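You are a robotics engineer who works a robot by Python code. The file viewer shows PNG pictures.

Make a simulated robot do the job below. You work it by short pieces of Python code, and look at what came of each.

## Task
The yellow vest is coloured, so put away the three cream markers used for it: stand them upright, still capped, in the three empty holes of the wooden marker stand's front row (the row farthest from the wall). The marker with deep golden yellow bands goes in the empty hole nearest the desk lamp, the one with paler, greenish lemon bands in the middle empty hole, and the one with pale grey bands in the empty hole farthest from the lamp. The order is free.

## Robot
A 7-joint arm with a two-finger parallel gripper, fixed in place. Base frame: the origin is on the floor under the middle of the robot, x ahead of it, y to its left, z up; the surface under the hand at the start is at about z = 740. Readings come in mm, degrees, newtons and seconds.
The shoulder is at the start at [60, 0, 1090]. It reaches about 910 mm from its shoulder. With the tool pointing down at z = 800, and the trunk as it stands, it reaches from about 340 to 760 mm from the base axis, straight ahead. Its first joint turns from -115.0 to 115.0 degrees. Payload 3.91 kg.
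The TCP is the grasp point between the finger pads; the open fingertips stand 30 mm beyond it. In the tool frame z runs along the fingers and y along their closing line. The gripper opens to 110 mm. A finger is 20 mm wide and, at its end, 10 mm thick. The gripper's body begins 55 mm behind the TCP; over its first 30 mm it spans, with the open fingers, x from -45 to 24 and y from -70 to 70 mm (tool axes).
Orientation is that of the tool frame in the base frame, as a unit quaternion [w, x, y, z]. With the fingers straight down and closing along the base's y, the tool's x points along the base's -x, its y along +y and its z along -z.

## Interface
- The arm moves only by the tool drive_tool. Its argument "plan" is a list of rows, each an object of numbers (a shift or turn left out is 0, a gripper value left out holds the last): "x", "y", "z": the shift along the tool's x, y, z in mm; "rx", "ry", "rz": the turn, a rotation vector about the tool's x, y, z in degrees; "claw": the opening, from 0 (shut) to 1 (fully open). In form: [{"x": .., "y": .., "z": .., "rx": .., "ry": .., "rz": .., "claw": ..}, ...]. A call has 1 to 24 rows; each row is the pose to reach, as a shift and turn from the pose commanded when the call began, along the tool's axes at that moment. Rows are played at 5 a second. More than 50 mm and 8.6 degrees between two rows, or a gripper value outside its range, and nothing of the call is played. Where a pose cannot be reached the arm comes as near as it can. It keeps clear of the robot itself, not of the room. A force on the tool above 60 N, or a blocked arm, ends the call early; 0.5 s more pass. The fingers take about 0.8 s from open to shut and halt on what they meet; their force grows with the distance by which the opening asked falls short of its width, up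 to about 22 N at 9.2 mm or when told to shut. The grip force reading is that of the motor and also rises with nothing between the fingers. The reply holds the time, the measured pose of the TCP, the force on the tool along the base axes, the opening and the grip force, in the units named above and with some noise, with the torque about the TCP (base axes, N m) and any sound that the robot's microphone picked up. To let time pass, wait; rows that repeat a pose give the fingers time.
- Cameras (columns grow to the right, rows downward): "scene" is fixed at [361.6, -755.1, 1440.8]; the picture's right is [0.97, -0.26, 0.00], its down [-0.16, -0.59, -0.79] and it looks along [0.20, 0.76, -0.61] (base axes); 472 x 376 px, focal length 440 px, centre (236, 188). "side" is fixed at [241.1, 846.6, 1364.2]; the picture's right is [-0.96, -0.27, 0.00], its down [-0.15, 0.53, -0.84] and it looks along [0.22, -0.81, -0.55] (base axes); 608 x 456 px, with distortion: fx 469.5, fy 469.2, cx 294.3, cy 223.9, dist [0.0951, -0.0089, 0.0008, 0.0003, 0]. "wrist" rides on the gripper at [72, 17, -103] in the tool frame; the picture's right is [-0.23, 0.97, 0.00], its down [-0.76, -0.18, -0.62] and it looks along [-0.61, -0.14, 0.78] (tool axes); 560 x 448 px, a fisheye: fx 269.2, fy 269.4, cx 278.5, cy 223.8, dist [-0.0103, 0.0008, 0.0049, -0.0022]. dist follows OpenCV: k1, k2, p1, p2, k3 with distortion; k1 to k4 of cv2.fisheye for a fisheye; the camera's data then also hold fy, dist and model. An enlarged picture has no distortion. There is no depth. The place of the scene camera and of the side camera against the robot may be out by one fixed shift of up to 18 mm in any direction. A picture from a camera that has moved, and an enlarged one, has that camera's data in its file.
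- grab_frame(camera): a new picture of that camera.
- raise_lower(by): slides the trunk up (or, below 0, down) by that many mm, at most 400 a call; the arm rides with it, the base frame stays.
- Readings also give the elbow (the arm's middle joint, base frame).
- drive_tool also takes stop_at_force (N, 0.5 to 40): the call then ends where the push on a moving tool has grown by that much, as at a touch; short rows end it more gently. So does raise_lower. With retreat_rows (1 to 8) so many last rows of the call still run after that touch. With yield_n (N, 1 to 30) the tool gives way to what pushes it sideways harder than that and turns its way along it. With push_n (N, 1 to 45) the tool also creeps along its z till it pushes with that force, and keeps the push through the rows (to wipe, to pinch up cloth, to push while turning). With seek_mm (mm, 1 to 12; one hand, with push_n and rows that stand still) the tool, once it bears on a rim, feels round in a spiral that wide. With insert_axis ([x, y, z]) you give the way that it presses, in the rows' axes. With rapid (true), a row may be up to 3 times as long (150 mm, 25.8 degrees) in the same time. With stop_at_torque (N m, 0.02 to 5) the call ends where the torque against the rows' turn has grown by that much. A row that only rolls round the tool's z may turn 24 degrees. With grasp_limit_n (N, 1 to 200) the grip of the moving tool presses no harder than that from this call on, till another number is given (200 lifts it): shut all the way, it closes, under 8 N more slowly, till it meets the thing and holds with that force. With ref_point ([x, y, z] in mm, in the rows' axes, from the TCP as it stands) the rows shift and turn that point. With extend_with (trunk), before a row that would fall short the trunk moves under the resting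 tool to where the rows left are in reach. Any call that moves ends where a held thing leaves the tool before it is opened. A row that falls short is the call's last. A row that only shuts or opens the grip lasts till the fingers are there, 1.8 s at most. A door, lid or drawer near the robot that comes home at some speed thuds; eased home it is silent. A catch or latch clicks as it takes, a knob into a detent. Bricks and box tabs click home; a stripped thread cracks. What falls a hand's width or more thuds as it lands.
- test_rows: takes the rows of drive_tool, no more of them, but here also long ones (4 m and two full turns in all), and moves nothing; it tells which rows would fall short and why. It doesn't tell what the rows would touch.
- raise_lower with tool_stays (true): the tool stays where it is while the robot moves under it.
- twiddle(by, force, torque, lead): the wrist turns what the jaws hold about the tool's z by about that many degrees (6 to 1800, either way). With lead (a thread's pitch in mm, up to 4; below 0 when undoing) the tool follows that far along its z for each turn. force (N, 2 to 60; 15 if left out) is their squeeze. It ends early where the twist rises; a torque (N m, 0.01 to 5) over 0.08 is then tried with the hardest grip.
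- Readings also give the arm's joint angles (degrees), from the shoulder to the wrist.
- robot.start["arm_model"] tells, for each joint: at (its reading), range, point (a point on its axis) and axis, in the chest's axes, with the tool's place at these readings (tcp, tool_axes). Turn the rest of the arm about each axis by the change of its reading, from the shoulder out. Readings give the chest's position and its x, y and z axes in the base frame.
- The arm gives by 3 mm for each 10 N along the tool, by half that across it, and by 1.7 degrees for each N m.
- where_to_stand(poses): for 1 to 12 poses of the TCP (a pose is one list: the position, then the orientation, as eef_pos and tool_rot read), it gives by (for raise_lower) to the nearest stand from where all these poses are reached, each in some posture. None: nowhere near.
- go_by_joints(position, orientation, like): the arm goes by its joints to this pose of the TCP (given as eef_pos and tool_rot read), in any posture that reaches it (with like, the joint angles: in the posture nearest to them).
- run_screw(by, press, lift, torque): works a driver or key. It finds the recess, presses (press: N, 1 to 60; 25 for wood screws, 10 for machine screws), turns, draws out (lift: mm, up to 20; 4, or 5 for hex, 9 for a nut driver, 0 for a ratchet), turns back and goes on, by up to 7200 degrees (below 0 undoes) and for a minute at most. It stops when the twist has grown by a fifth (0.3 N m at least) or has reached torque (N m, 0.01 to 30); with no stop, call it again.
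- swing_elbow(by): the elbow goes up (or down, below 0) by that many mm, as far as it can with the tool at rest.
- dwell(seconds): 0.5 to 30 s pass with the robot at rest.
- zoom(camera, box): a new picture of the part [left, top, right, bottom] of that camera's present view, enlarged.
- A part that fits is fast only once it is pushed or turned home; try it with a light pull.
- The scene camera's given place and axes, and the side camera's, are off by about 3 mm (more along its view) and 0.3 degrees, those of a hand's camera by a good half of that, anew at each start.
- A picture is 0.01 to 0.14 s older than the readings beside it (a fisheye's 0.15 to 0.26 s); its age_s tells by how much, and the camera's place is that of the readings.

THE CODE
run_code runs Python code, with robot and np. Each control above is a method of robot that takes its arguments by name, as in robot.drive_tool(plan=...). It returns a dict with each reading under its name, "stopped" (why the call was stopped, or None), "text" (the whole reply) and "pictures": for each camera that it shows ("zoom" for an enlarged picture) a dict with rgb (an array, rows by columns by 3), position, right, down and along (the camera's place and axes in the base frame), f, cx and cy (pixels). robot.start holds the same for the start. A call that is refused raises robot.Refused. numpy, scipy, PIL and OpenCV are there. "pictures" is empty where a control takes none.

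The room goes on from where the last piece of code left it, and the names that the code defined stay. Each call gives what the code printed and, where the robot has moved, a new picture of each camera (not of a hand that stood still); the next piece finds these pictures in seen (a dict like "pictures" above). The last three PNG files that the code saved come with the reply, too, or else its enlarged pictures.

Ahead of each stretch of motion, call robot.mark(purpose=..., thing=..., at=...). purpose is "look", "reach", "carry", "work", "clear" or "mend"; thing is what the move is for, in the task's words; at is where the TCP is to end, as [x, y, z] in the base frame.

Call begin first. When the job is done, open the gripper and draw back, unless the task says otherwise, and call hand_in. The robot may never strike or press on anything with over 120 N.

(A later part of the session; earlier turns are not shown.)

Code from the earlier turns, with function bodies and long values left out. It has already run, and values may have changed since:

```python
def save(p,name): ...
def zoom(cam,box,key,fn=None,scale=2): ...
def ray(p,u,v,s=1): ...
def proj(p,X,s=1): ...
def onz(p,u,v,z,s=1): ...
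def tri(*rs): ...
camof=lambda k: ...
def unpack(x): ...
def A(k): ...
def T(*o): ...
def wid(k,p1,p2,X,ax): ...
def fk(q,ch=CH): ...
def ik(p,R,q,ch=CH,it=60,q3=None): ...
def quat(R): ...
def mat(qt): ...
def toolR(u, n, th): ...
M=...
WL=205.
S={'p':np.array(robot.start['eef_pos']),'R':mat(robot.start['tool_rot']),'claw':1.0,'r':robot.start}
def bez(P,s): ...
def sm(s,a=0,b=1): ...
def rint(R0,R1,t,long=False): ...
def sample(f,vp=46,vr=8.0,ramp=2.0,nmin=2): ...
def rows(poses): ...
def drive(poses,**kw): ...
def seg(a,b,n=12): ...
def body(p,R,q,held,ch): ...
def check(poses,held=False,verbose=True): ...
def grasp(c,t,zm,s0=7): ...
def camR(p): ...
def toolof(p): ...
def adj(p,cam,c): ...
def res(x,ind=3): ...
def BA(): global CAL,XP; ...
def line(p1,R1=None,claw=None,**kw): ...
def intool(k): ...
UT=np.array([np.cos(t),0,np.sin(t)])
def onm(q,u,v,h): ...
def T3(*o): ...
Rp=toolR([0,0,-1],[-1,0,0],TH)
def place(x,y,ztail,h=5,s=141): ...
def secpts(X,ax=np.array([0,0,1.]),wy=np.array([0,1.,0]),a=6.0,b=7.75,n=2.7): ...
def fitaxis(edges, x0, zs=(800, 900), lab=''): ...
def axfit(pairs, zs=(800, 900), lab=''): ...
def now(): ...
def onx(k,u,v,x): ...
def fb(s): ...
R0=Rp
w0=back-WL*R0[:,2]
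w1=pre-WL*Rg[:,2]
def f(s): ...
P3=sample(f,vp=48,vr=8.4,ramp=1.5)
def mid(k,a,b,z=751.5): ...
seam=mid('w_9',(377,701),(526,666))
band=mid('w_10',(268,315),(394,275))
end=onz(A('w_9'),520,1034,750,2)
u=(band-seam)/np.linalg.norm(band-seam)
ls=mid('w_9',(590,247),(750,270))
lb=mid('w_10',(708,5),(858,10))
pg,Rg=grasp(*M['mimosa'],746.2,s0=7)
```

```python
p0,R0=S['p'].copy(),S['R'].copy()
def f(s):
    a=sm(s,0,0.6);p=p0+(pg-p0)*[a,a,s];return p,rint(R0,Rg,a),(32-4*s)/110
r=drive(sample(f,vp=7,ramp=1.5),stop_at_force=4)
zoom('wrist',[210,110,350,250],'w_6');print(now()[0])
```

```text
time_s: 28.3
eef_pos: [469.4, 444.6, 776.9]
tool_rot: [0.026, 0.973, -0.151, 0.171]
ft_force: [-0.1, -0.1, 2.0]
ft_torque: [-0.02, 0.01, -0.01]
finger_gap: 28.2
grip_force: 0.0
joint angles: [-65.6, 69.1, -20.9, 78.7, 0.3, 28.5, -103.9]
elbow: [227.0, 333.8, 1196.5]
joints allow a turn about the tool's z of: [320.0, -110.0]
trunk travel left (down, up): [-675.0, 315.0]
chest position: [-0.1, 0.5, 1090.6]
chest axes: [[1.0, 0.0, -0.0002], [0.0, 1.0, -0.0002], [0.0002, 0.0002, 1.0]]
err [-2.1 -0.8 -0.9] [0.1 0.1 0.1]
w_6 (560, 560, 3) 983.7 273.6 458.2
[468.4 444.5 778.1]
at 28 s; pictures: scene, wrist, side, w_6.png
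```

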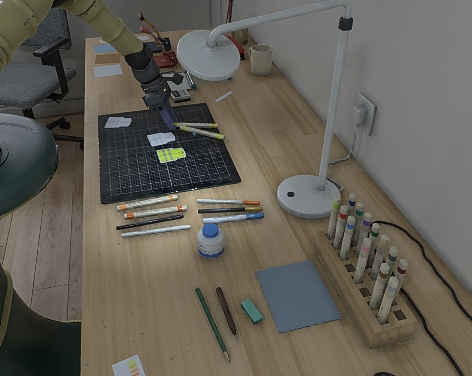

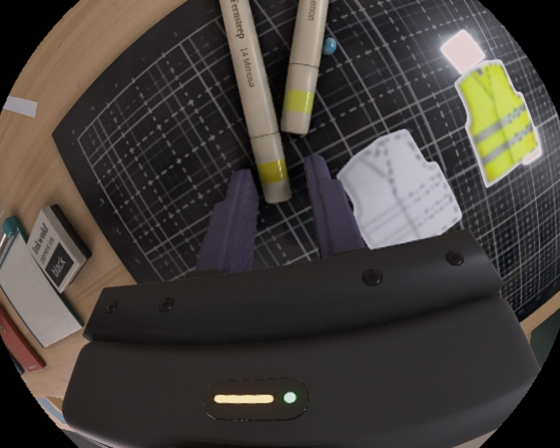

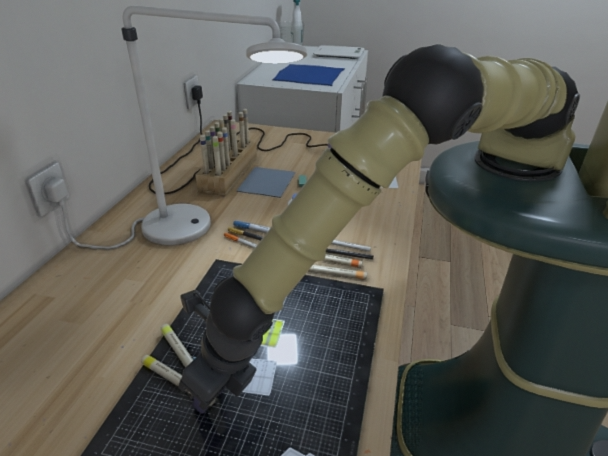

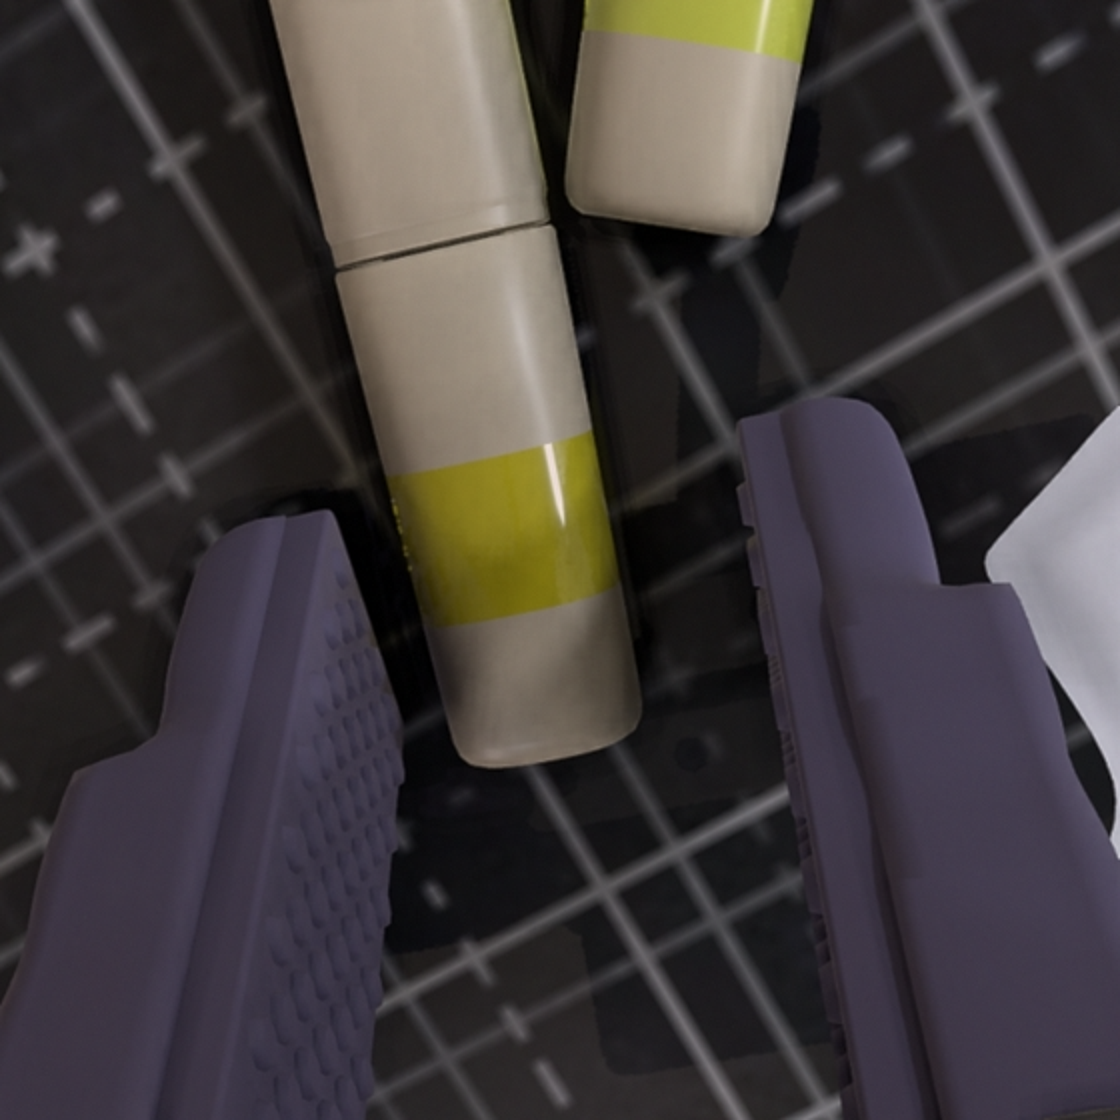

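```python
q=intool('w_6');L=[onm(q,*a,5) for a in[(336,272),(552,222),(388,476),(592,432),(555,757)]];print(L)
dy=(L[0][1]+L[1][1]+L[2][1]+L[3][1])/4;ds=(L[0][0]+L[1][0])/2-31
print(dy,ds)
p1=S['p']+Rg@(np.array([0,dy*0.85,0])+UT*ds*0.9)+[0,0,0.3]
r=drive([((S['p']+p1)/2+[0,0,0.3],Rg,26/110),(p1,Rg,23/110),(p1,Rg,0.0)])
zoom('wrist',[210,110,350,250],'w_6');print(now()[0])
```

```text
[array([ 34.1, -10.6,   5. ]), array([34.1,  5.1,  5. ]), array([ 19.6, -10.4,   5. ]), array([19.5,  4.8,  5. ]), array([-3.5, -3. ,  5. ])]
-2.766218294060199 3.1034843232212594
time_s: 29.3
eef_pos: [473.1, 447.5, 779.9]
tool_rot: [0.026, 0.973, -0.151, 0.171]
ft_force: [0.2, 0.1, 0.1]
ft_torque: [-0.01, -0.01, 0.0]
finger_gap: 13.8
grip_force: 22.3
joint angles: [-65.2, 69.4, -20.8, 77.7, 0.2, 29.3, -104.1]
elbow: [227.9, 337.4, 1196.8]
joints allow a turn about the tool's z of: [320.0, -110.0]
trunk travel left (down, up): [-675.0, 315.0]
chest position: [-0.2, 0.4, 1090.6]
chest axes: [[1.0, 0.0, -0.0001], [0.0, 1.0, -0.0001], [0.0001, 0.0001, 1.0]]
err [-1.8  0.7  1.8] [0.1 0.1 0.1]
w_6 (560, 560, 3) 983.7 273.6 458.2
[472.  446.1 778.5]
at 29 s; pictures: scene, wrist, side, w_6.png
```

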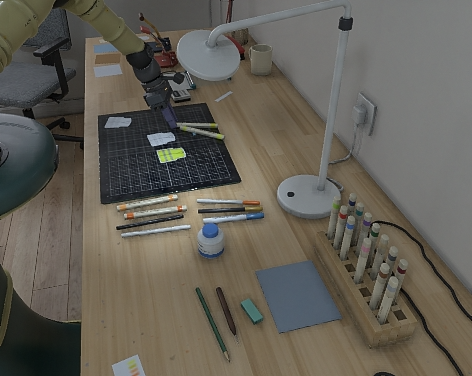

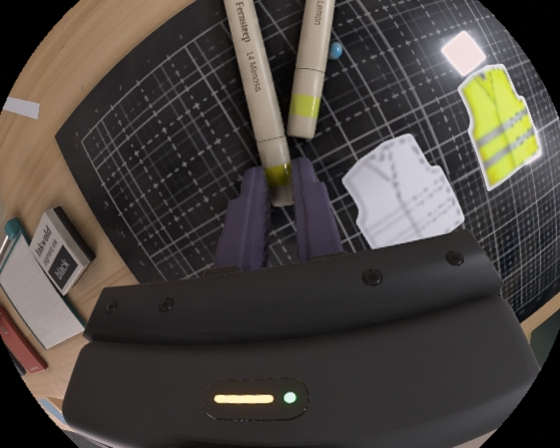

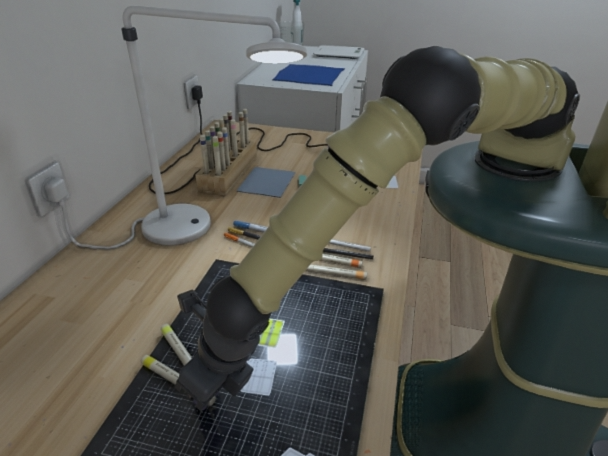

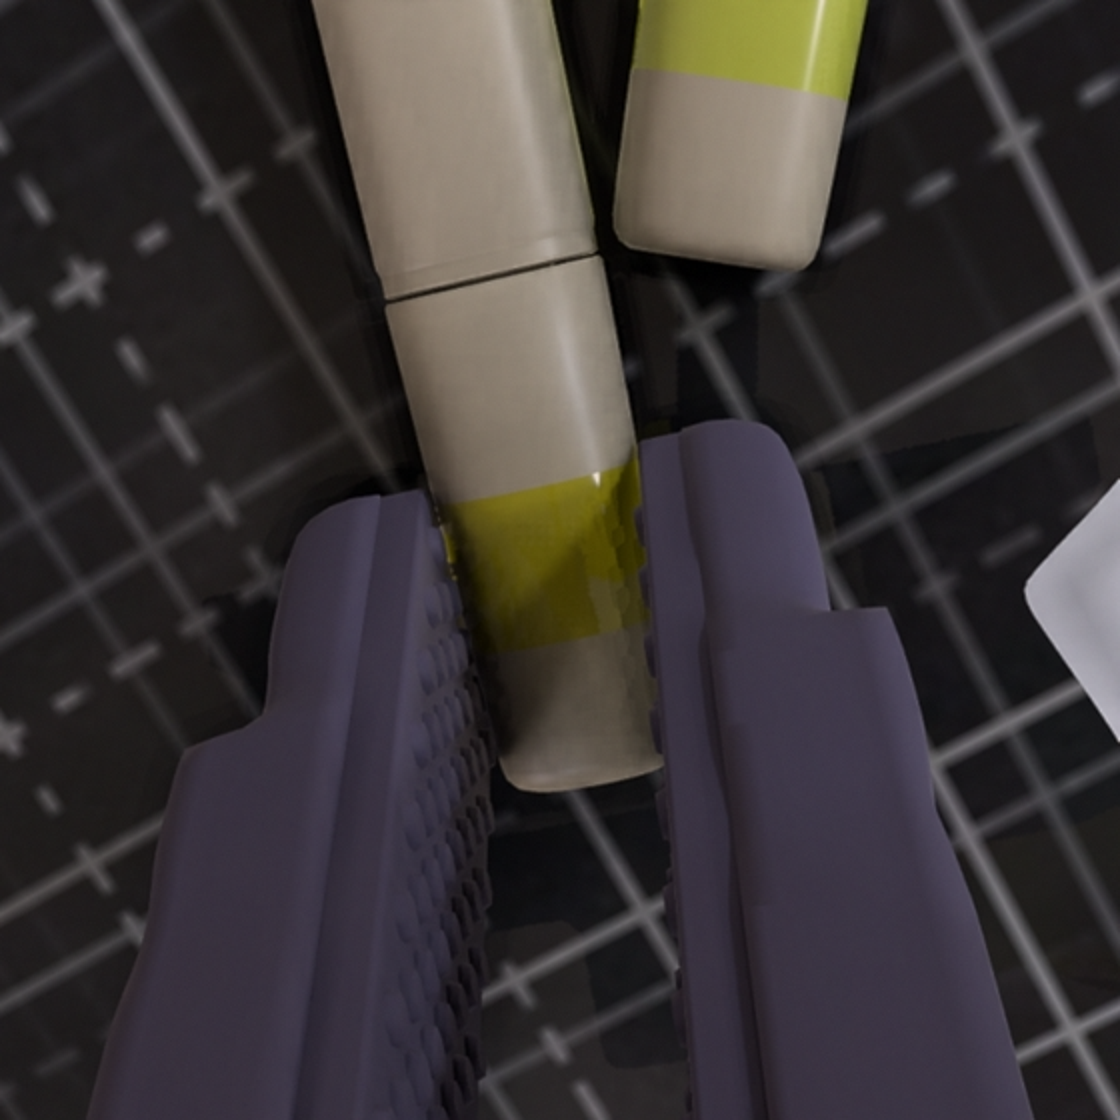

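```python
hov=place(718.0,-253.8,803,h=5.5)
robot.mark(purpose='carry',thing='marker with deep golden yellow bands',at=(hov+[0,0,-55]).round(1).tolist())
r=drive(line(S['p']+[0,3,65],claw=0.0,vp=24,ramp=1.5))
front=hov+[-32,0,6]
p0,R0=S['p'].copy(),S['R'].copy()
w0=p0-WL*R0[:,2];w1=front-WL*Rp[:,2]
def f(s):
    R=rint(R0,Rp,s);w=bez([w0,w0+[-10,-60,30],[355,260,1080],[275,-60,1050],w1+[-100,0,20],w1],s)
    return w+WL*R[:,2],R,0.0
P2=sample(f,vp=47,vr=8.2,ramp=2.5);print(len(P2));check(P2,held=True)
zoom('wrist',[180,0,390,220],'w_6');zoom('scene',[155,85,235,150],'sc_3');zoom('side',[125,310,235,420],'si_2')
```

```text
time_s: 30.8
eef_pos: [474.2, 450.3, 842.1]
tool_rot: [0.026, 0.973, -0.151, 0.17]
ft_force: [0.6, -0.9, -1.3]
ft_torque: [0.02, 0.03, 0.03]
finger_gap: 13.8
grip_force: 21.8
joint angles: [-66.2, 62.4, -22.1, 79.6, 0.9, 34.2, -106.5]
elbow: [221.8, 327.4, 1239.3]
joints allow a turn about the tool's z of: [320.0, -100.0]
trunk travel left (down, up): [-675.0, 315.0]
chest position: [-1.1, -0.8, 1089.2]
chest axes: [[1.0, 0.0, -0.0002], [0.0, 1.0, -0.0001], [0.0002, 0.0001, 1.0]]
err [-0.7  0.5 -1. ] [0.1 0.2 0.1]
24
0 [475. 449. 844.] [ -66.   62.  -22.   80.    1.   33. -106.] 0.0 (328, 'lampbase', 'marker') low 810
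1 [474. 447. 848.] [ -66.   61.  -22.   83.    3.   30. -104.] 0.0 (322, 'lampbase', 'marker') low 812
2 [472. 439. 855.] [ -66.   58.  -22.   88.    6.   24. -100.] 0.0 (311, 'lampbase', 'marker') low 815
3 [470. 426. 861.] [-65.  55. -22.  94.   9.  18. -98.] 0.0 (296, 'lampbase', 'marker') low 818
4 [468. 408. 868.] [-63.  52. -20. 100.  12.  10. -96.] 0.0 (279, 'lampbase', 'marker') low 820
5 [466. 384. 876.] [-60.  49. -17. 108.  15.   2. -94.] 0.0 (259, 'lampbase', 'marker') low 821
6 [464. 355. 883.] [-54.  45. -12. 115.  16.  -7. -93.] 0.0 (231, 'lamphead', 'cam') low 821
7 [463. 321. 890.] [-46.  42.  -6. 122.  16. -16. -90.] 0.0 (203, 'lamphead', 'cam') low 821
8 [464. 282. 897.] [-36.  40.   1. 129.  13. -26. -86.] 0.0 (176, 'lamphead', 'fore') low 821
9 [466. 239. 904.] [-27.  39.   6. 135.   7. -34. -80.] 0.0 (139, 'lamphead', 'fore') low 820
10 [469. 194. 910.] [-17.  39.   8. 140.   1. -41. -75.] 0.0 (104, 'lamphead', 'fore') low 819
11 [474. 149. 916.] [ -8.  39.  10. 144.  -6. -47. -70.] 0.0 (75, 'lamphead', 'fore') low 818
12 [481. 104. 922.] [  1.  39.  10. 146. -13. -52. -65.] 0.0 (56, 'lamphead', 'fore') low 817
13 [490.  59. 927.] [ 10.  40.  10. 146. -20. -54. -60.] 0.0 (49, 'lamphead', 'fore') low 815
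14 [501.  14. 932.] [ 19.  40.  10. 144. -27. -55. -54.] 0.0 (37, 'lamphead', 'body') low 814
15 [514. -30. 937.] [ 26.  41.  11. 142. -34. -55. -48.] 0.0 (44, 'lamphead', 'body') low 813
16 [529. -73. 941.] [ 33.  42.  12. 138. -39. -54. -40.] 0.0 (65, 'glue', 'marker') low 812
17 [ 547. -115.  945.] [ 38.  44.  13. 133. -43. -53. -32.] 0.0 (88, 'lamphead', 'body') low 811
18 [ 568. -156.  948.] [ 42.  46.  14. 127. -45. -51. -24.] 0.0 (99, 'lamphead', 'body') low 811
19 [ 591. -191.  950.] [ 45.  48.  16. 121. -45. -49. -16.] 0.0 (87, 'markers', 'marker') low 810
20 [ 616. -220.  952.] [ 46.  50.  18. 115. -43. -47.  -9.] 0.0 (62, 'markers', 'marker') low 809
21 [ 640. -242.  952.] [ 47.  53.  19. 110. -40. -45.  -4.] 0.0 (41, 'markers', 'marker') low 808
22 [ 655. -251.  951.] [ 46.  54.  20. 107. -38. -44.  -2.] 0.0 (31, 'markers', 'marker') low 808
23 [ 660. -254.  951.] [ 46.  55.  20. 106. -37. -43.  -1.] 0.0 (28, 'markers', 'marker') low 808
{'lamphead': (37, 'body', 14), 'lamparm': (102, 'fore', 13), 'pole': (222, 'marker', 16), 'glue': (43, 'marker', 14), 'lampbase': (146, 'marker', 13), 'markers': (28, 'marker', 23)}
w_6 (560, 560, 3) 468.0 260.8 566.4
sc_3 (376, 472, 3) 2545.4 473.2 595.8
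si_2 (454, 608, 3) 1976.7 777.9 -357.4
at 31 s; pictures: scene, wrist, side, w_6.png, sc_3.png, si_2.png
```

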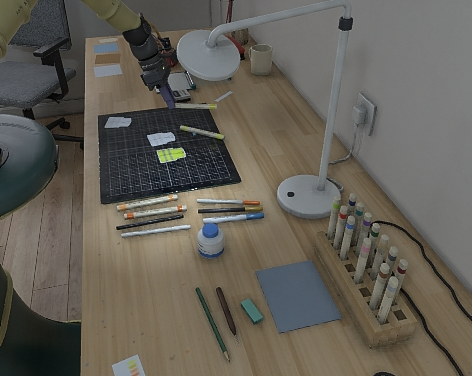

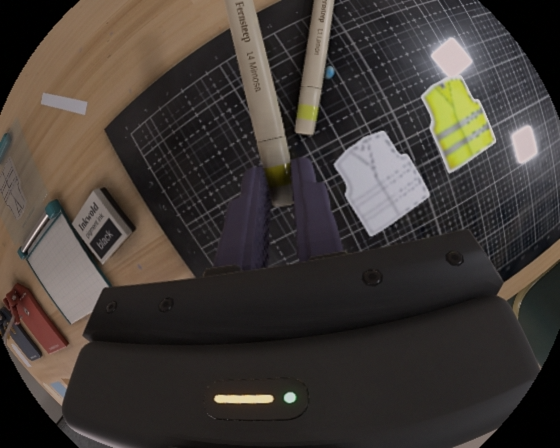

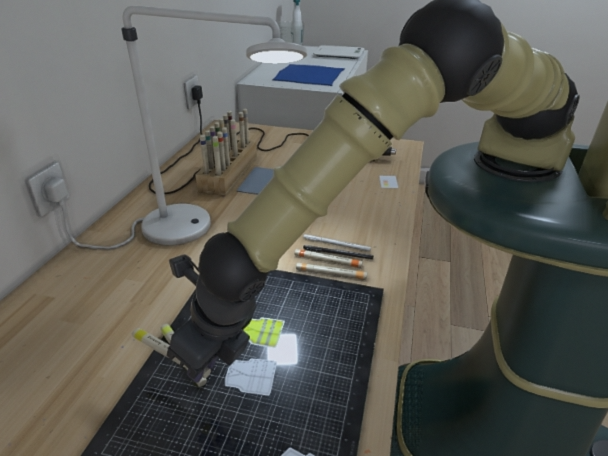

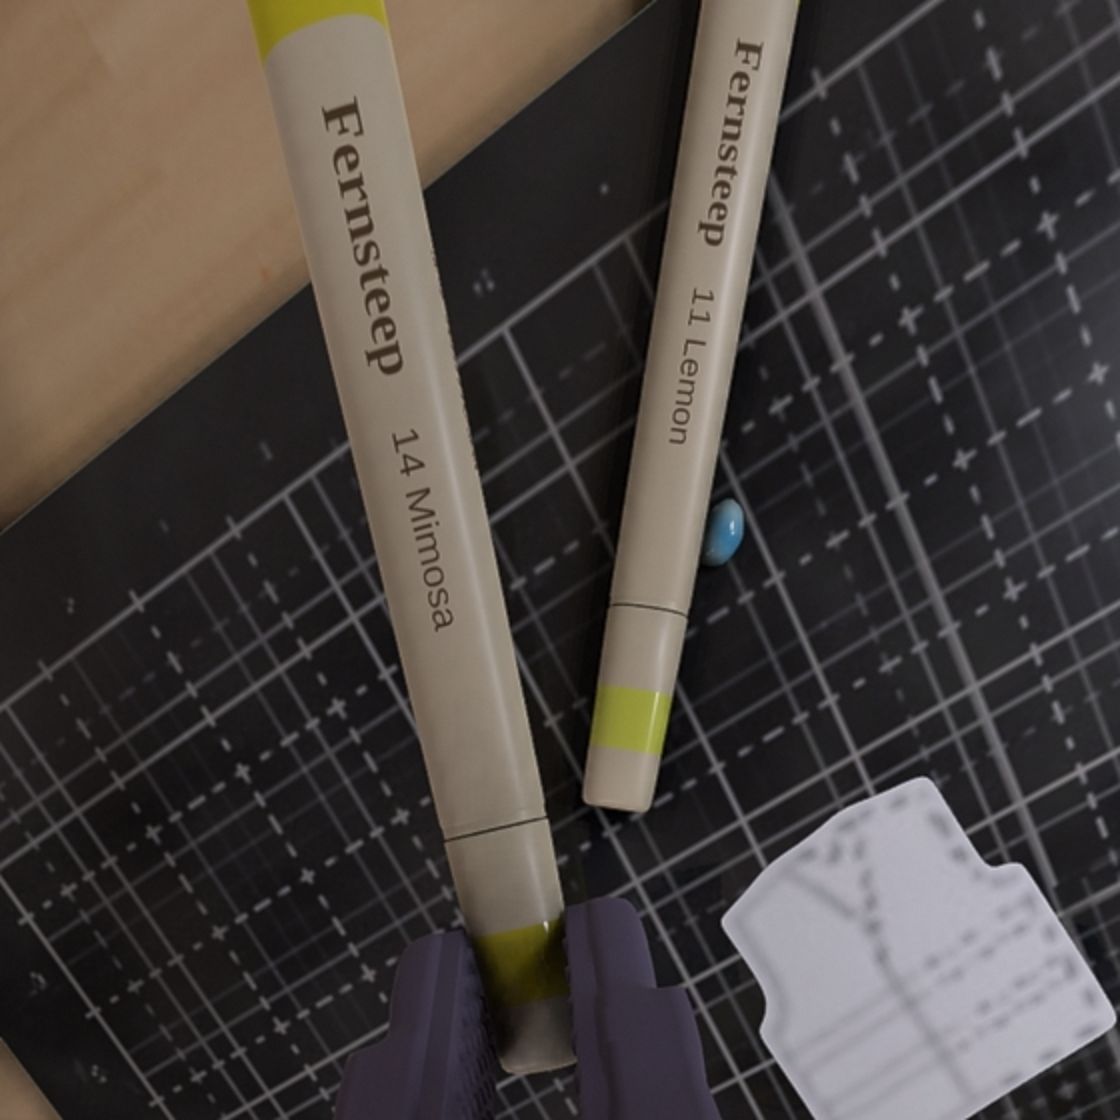

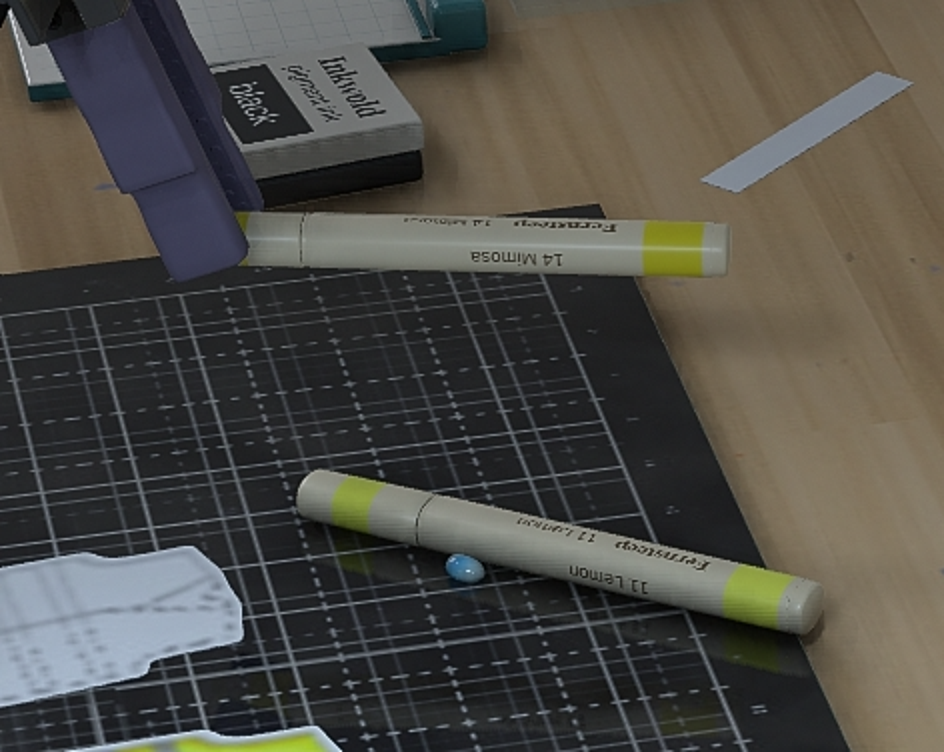

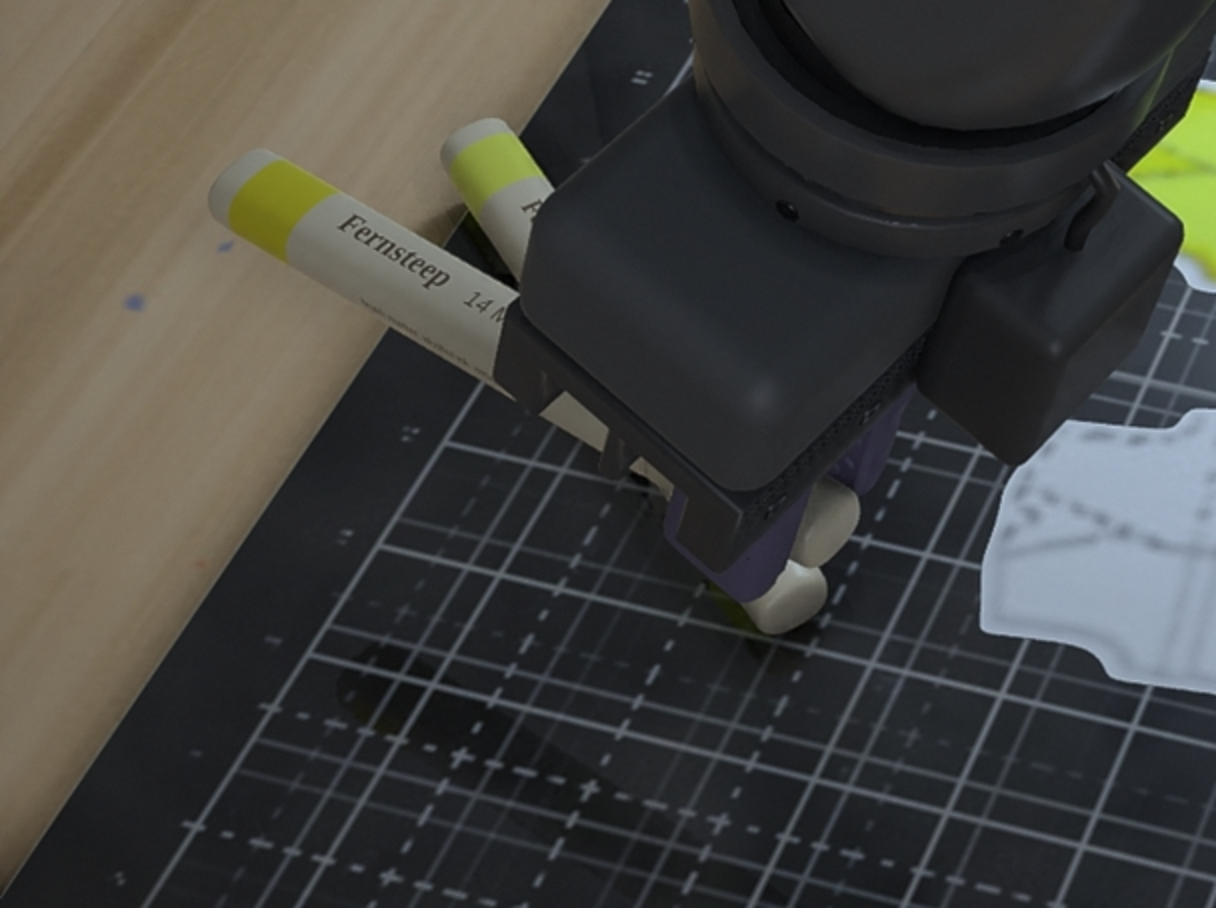

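```python
q=intool('w_6');print([onm(q,*a,5) for a in[(445,842),(548,816),(262,64),(388,26)]])
t=robot.test_rows(plan=rows(P2))['text'];print(t)
if t.startswith('every row'):
    r=drive(P2)
```

```text
[array([31.2, -7.7,  5. ]), array([31.5,  8.1,  5. ]), array([122.5,  -7.6,   5. ]), array([121.8,   8.1,   5. ])]
every row is in reach
time_s: 35.9
eef_pos: [658.6, -253.5, 951.8]
tool_rot: [0.576, 0.001, 0.818, 0.0]
ft_force: [0.0, 0.0, 0.0]
ft_torque: [0.01, 0.0, 0.01]
finger_gap: 13.8
grip_force: 22.3
joint angles: [44.2, 53.8, 16.8, 106.6, -37.1, -45.7, 1.4]
elbow: [309.2, -225.2, 1290.8]
joints allow a turn about the tool's z of: [300.0, -280.0]
trunk travel left (down, up): [-675.0, 315.0]
chest position: [1.0, -0.3, 1090.4]
chest axes: [[1.0, 0.0, -0.0003], [0.0, 1.0, 0.0], [0.0003, 0.0, 1.0]]
err [-1.3  0.3  0.9] [ 0.1 -0.3 -0.1]
at 36 s; pictures: scene, wrist, side
```

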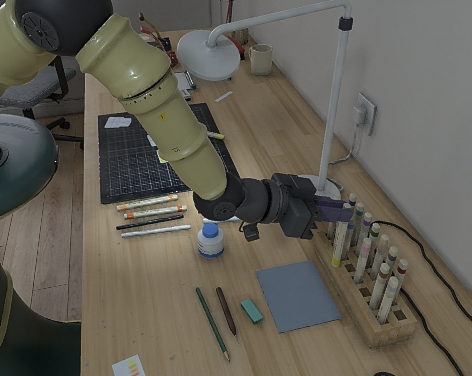

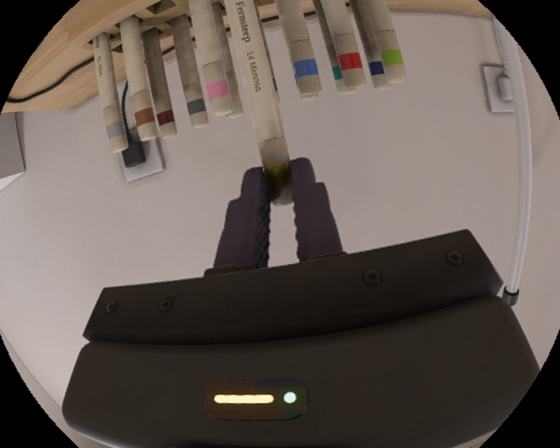

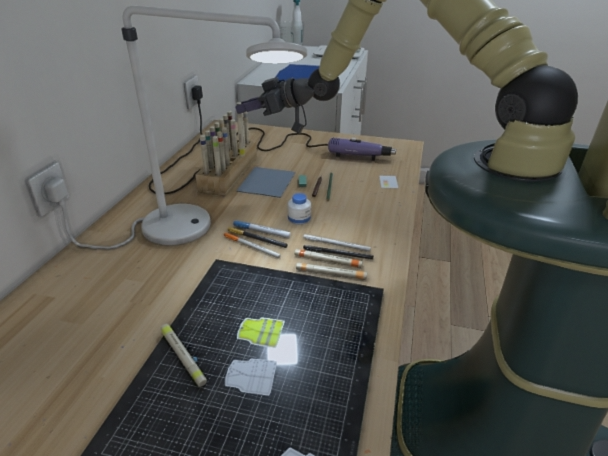

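```python
zoom('scene',[320,210,385,280],'sc_4');zoom('side',[215,105,265,165],'si_4');zoom('wrist',[170,0,370,200],'w_7');print(now()[0],S['p'])
```

```text
sc_4 (376, 472, 3) 2363.5 -389.8 -118.2
si_4 (454, 608, 3) 3578.8 716.1 902.0
w_7 (560, 560, 3) 501.7 305.8 604.3
[ 657.3 -254.9  950.7] [ 659.9 -253.8  950.9]
at 36 s; pictures: sc_4.png, si_4.png, w_7.png
```

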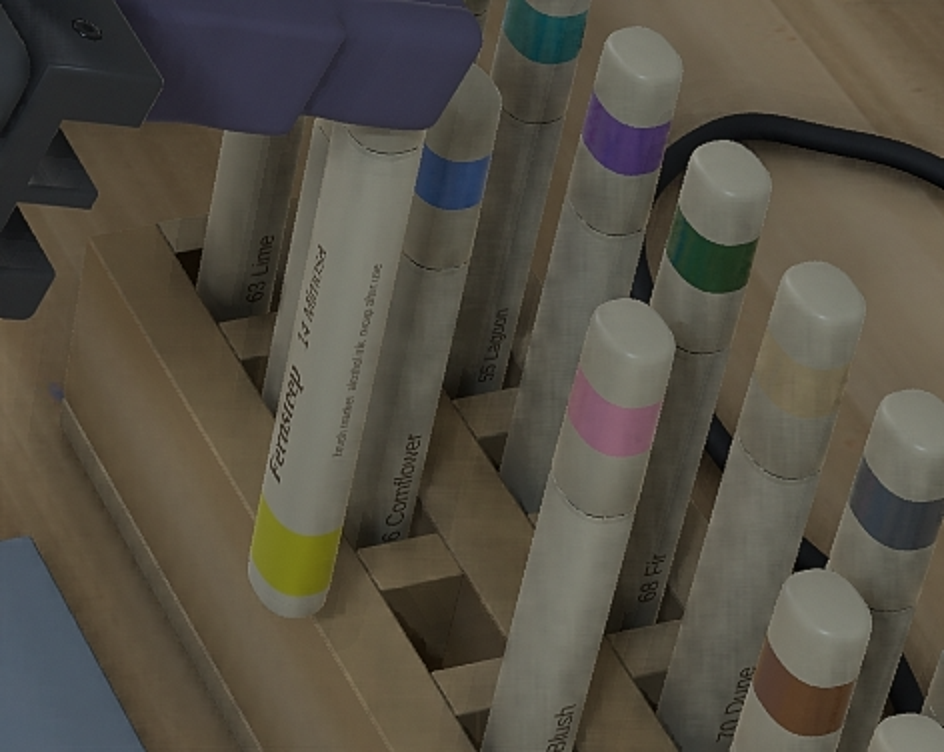

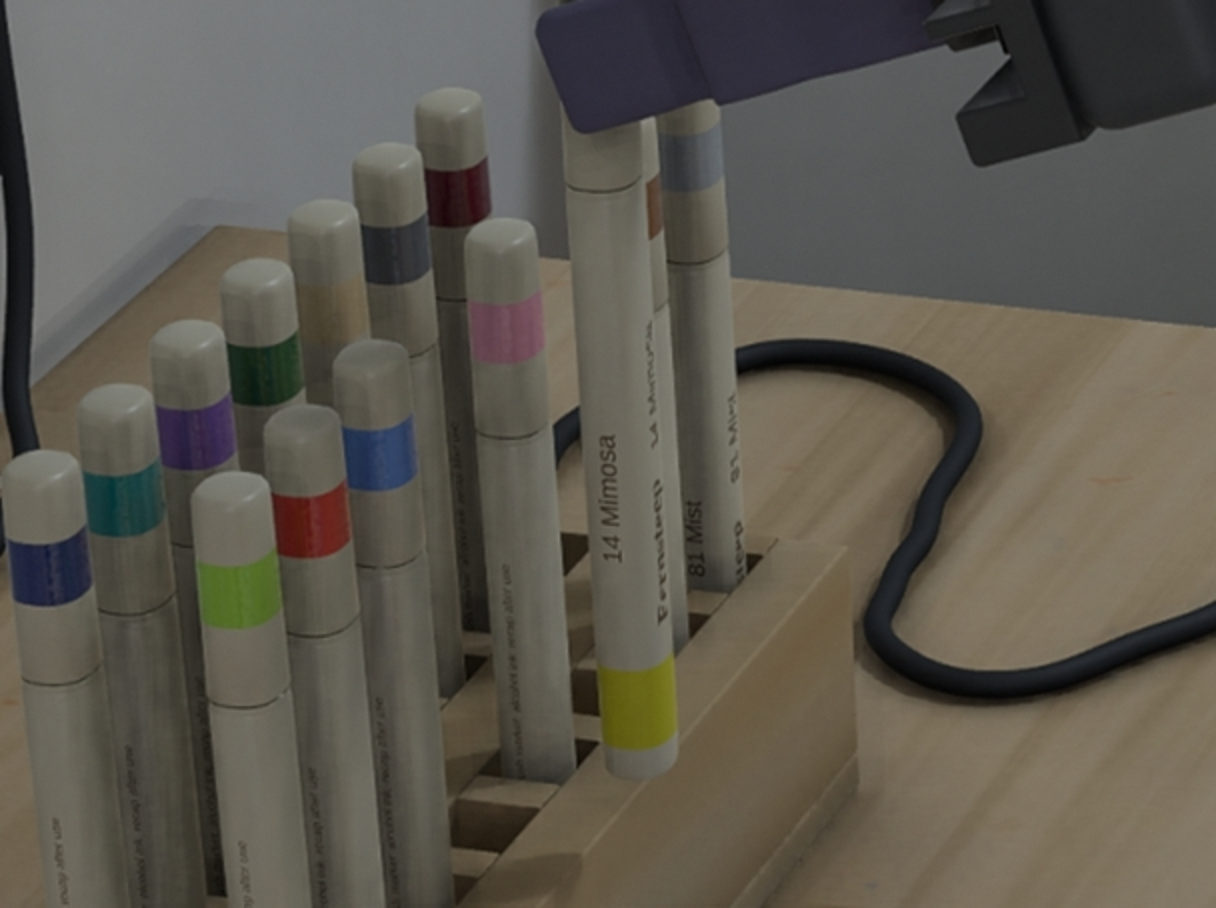

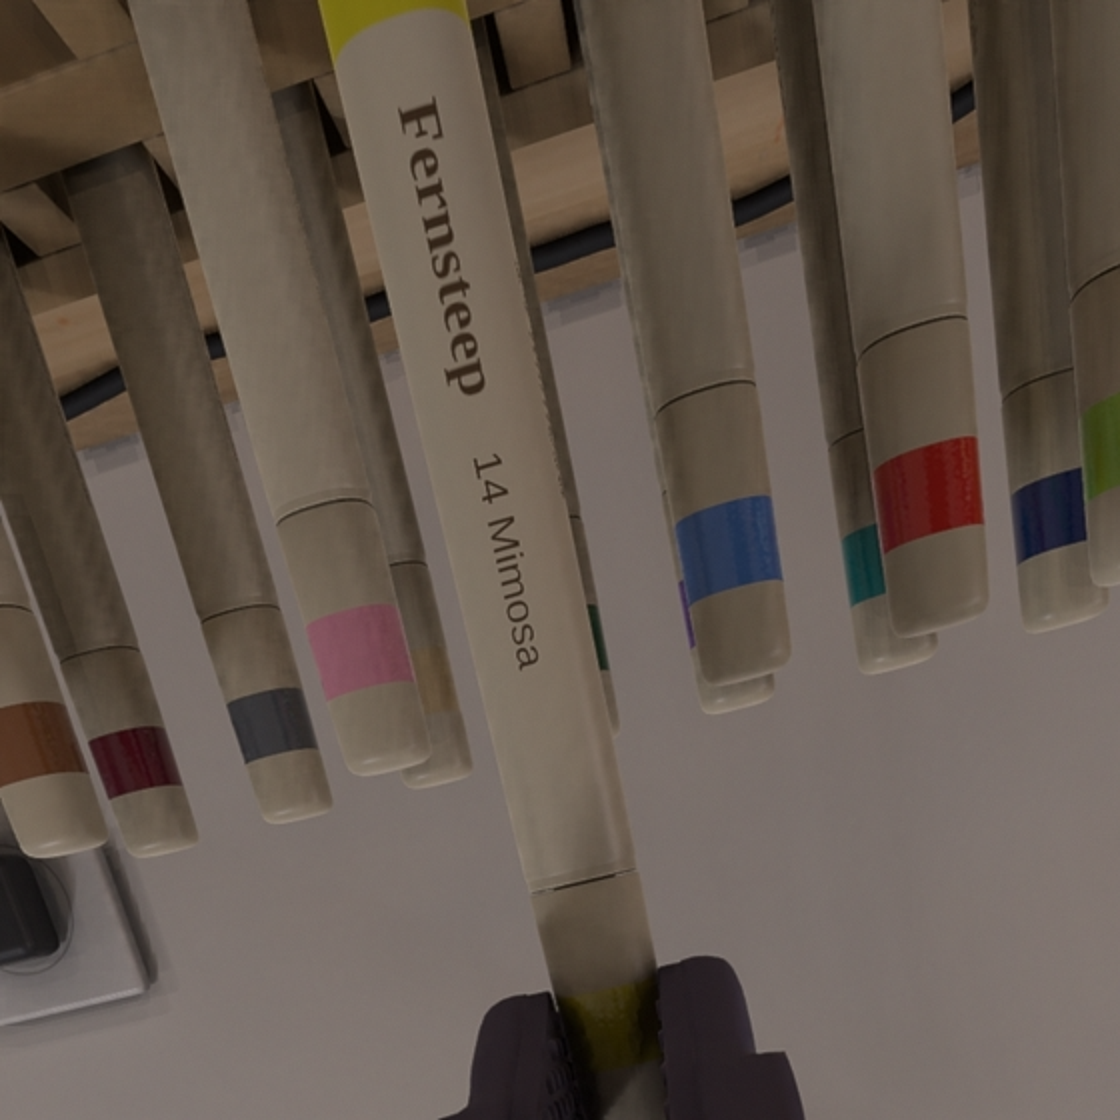

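```python
e_sc=[('sc_4',250,560),('sc_4',329,150),('sc_4',330,592),('sc_4',419,155)]
e_si=[('si_4',603,735),('si_4',566,185),('si_4',677,730),('si_4',643,180)]
e_w=[('w_7',334,66),('w_7',532,893),('w_7',470,17),('w_7',638,870)]
fitaxis(e_sc+e_si,(686,-254),lab='mim fixed');fitaxis(e_si+e_w,(686,-254),lab='mim s+w')
p_sc=[('sc_4',552,480),('sc_4',484,745),('sc_4',630,517),('sc_4',577,745)]
p_si=[('si_4',476,432),('si_4',553,426),('si_4',503,770),('si_4',576,765)]
p_w=[('w_7',277,523),('w_7',374,503),('w_7',134,5),('w_7',262,5)]
fitaxis(p_sc+p_si,(718,-285),lab='pink fixed');fitaxis(p_si+p_w,(718,-285),lab='pink s+w')
bl_w=[('w_7',656,415),('w_7',756,383),('w_7',706,5)];bl_si=[('si_4',426,555),('si_4',454,900),('si_4',357,562)]
fitaxis(bl_si+bl_w,(718,-224),lab='blue s+w')
print('hole',np.mean([onz(A('sc_4'),u,v,790.2,2) for u,v in[(382,592),(461,574),(506,655),(431,671)]],0))
print('tail z',T(('si_4',641,764),('sc_4',288,590)))
```

```text
mim fixed z (800, 900) [685.66, -254.48, 685.37, -254.28, 5.89, 7.75] [ 0.1 -0.1  0.1 -0.1  0.  -0.   0.  -0. ]
mim s+w z (800, 900) [685.58, -254.33, 685.51, -254.6, 5.89, 7.72] [ 0.  -0.  -0.  -0.   0.2 -0.2  0.2 -0.2]
pink fixed z (800, 900) [719.12, -286.09, 718.77, -285.54, 6.13, 7.31] [-0.5  0.3 -0.5  0.3  0.2  0.2  0.   0. ]
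pink s+w z (800, 900) [718.23, -284.03, 719.14, -286.36, 6.06, 7.94] [ 0.1  0.1 -0.1 -0.1 -0.4 -0.4  0.4  0.4]
blue s+w z (800, 900) [717.96, -224.4, 718.28, -226.06, 5.23, 7.44] [-0.1  0.  -0.1 -0.  -0.   0. ]
hole [ 718.7 -255.1  790.2]
tail z (array([ 685.9, -254.3,  807.3]), array([0.1, 0.1]))
at 36 s; pictures: none, as the robot has not moved
```

```python
p0=S['p'].copy();p1=np.array([691.3,-255.0,p0[2]-12.5])
r=drive(sample(lambda s:(bez([p0,[p1[0]-6,p1[1],p0[2]],[p1[0],p1[1],p0[2]-3],p1],s),Rp,0.0),vp=9,ramp=2))
```

```text
time_s: 37.6
eef_pos: [690.3, -257.2, 937.4]
tool_rot: [0.576, 0.001, 0.818, -0.001]
ft_force: [-0.4, 0.2, 0.9]
ft_torque: [0.01, 0.0, 0.03]
finger_gap: 13.8
grip_force: 21.8
joint angles: [42.0, 57.6, 17.0, 99.5, -37.0, -42.6, 2.5]
elbow: [323.3, -224.7, 1266.8]
joints allow a turn about the tool's z of: [290.0, -280.0]
trunk travel left (down, up): [-675.0, 315.0]
chest position: [0.8, -0.3, 1090.4]
chest axes: [[1.0, 0.0, -0.0001], [0.0, 1.0, 0.0], [0.0001, 0.0, 1.0]]
err [-1.  -2.2 -1. ] [-0.  -0.3 -0.2]
at 38 s; pictures: scene, wrist, side
```

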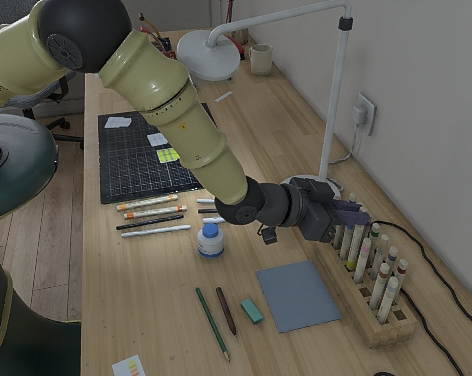

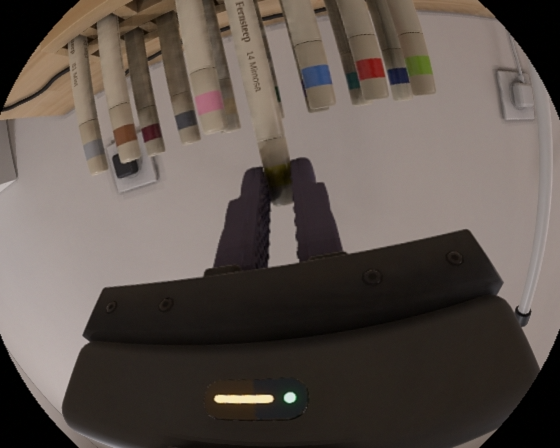

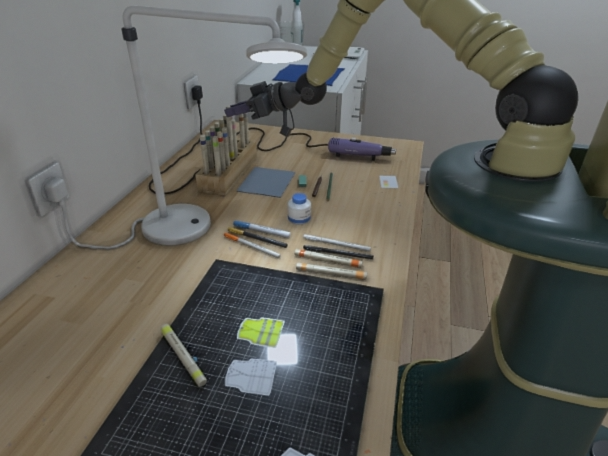

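```python
zoom('scene',[328,225,378,280],'sc_4');zoom('side',[215,105,265,165],'si_4');zoom('wrist',[170,0,370,200],'w_7');print(now()[0],S['p'])
```

```text
sc_4 (376, 472, 3) 3008.1 -563.9 -252.9
si_4 (454, 608, 3) 3578.8 716.1 902.0
w_7 (560, 560, 3) 501.7 305.8 604.3
[ 688.1 -256.2  938.4] [ 691.3 -255.   938.4]
at 38 s; pictures: sc_4.png, si_4.png, w_7.png
```

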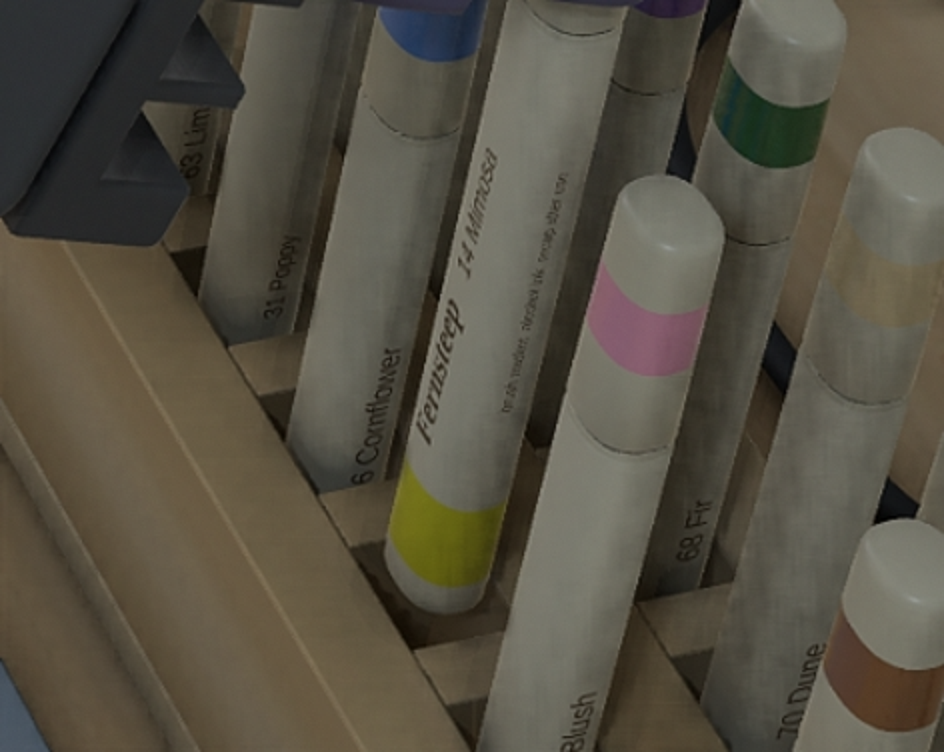

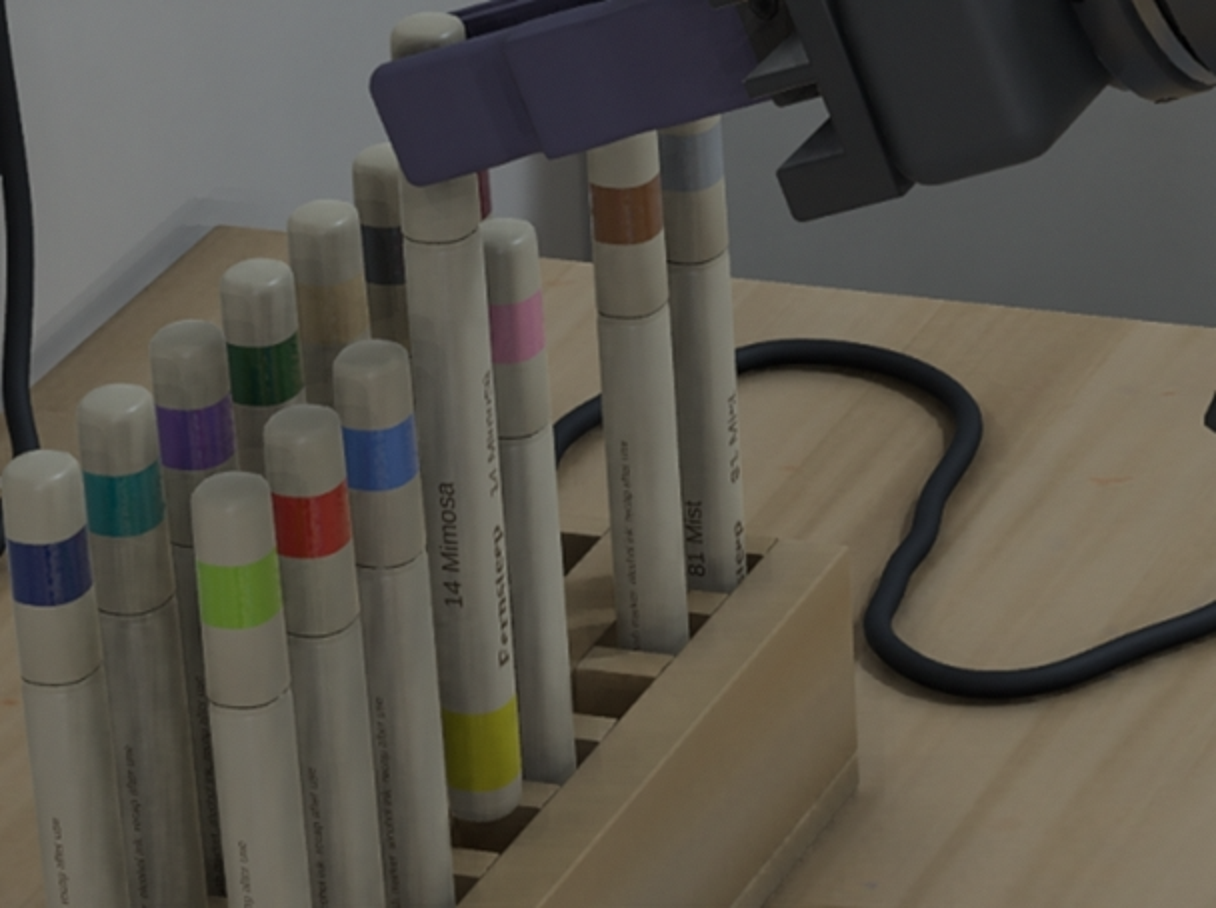

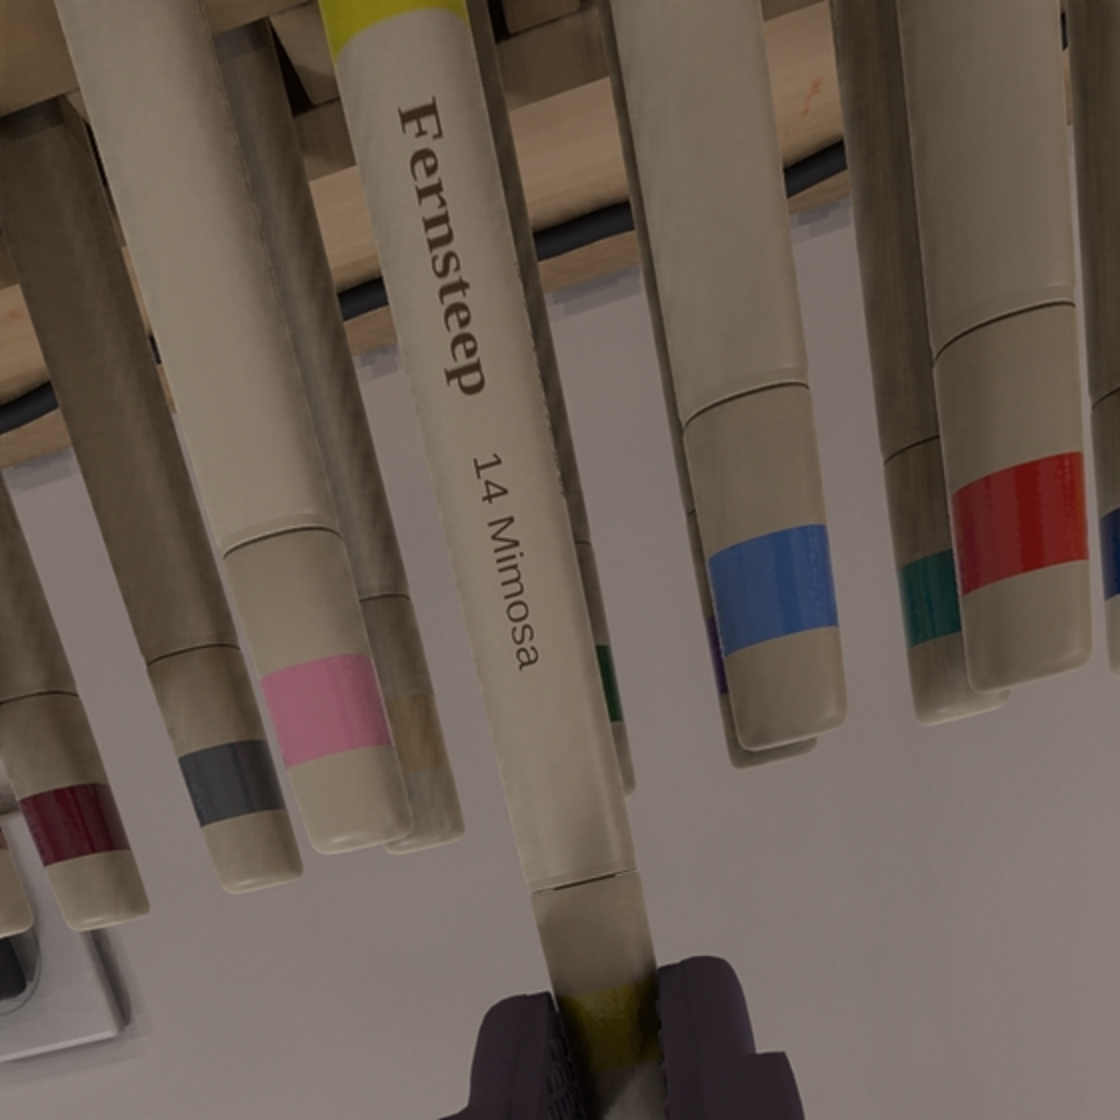

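```python
e_sc=[('sc_4',386,540),('sc_4',502,30),('sc_4',486,585),('sc_4',619,35)]
e_si=[('si_4',404,235),('si_4',481,230),('si_4',522,770),('si_4',516,695)]
fitaxis(e_sc+e_si,(718,-254),lab='mim fixed');fitaxis(e_si+e_w,(718,-254),lab='mim s+w')
p_w=[('w_7',224,555),('w_7',342,537),('w_7',58,5),('w_7',204,5)]
bl_w=[('w_7',684,430),('w_7',809,385),('w_7',758,5),('w_7',620,70)]
fitaxis(p_si+p_w,(718,-285),lab='pink s+w');fitaxis(bl_si+bl_w,(718,-224),lab='blue s+w')
print('tail',T(('si_4',484,806),('sc_4',434,582)))
for nm,(a,b) in {'pink':((224,555),(342,537)),'blue':((684,430),(809,385)),'mim':((532,893),(638,870))}.items(): print(nm,(onx('w_7',*a,718)+onx('w_7',*b,718))/2)
```

```text
mim fixed z (800, 900) [717.42, -256.74, 717.34, -256.81, 5.89, 7.72] [ 0. -0.  0. -0. -0. -0.  0. -0.]
mim s+w z (800, 900) [717.01, -255.85, 717.01, -256.05, 5.87, 7.75] [-0.   0.   0.  -0.   0.2 -0.2  0.2 -0.2]
pink s+w z (800, 900) [718.81, -285.38, 718.77, -285.56, 6.13, 7.67] [ 0.1  0.1 -0.1 -0.1 -0.1 -0.1  0.1  0.1]
blue s+w z (800, 900) [718.21, -224.96, 717.54, -224.39, 5.15, 7.71] [-0.1 -0.  -0.1 -0.1 -0.1  0.1  0.1]
tail (array([ 718. , -256.8,  793.6]), array([0.2, 0.2]))
pink [ 718.  -285.4  857.2]
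blue [ 718.  -224.6  857.1]
mim [ 718.  -256.2  906.2]
at 38 s; pictures: none, as the robot has not moved
```

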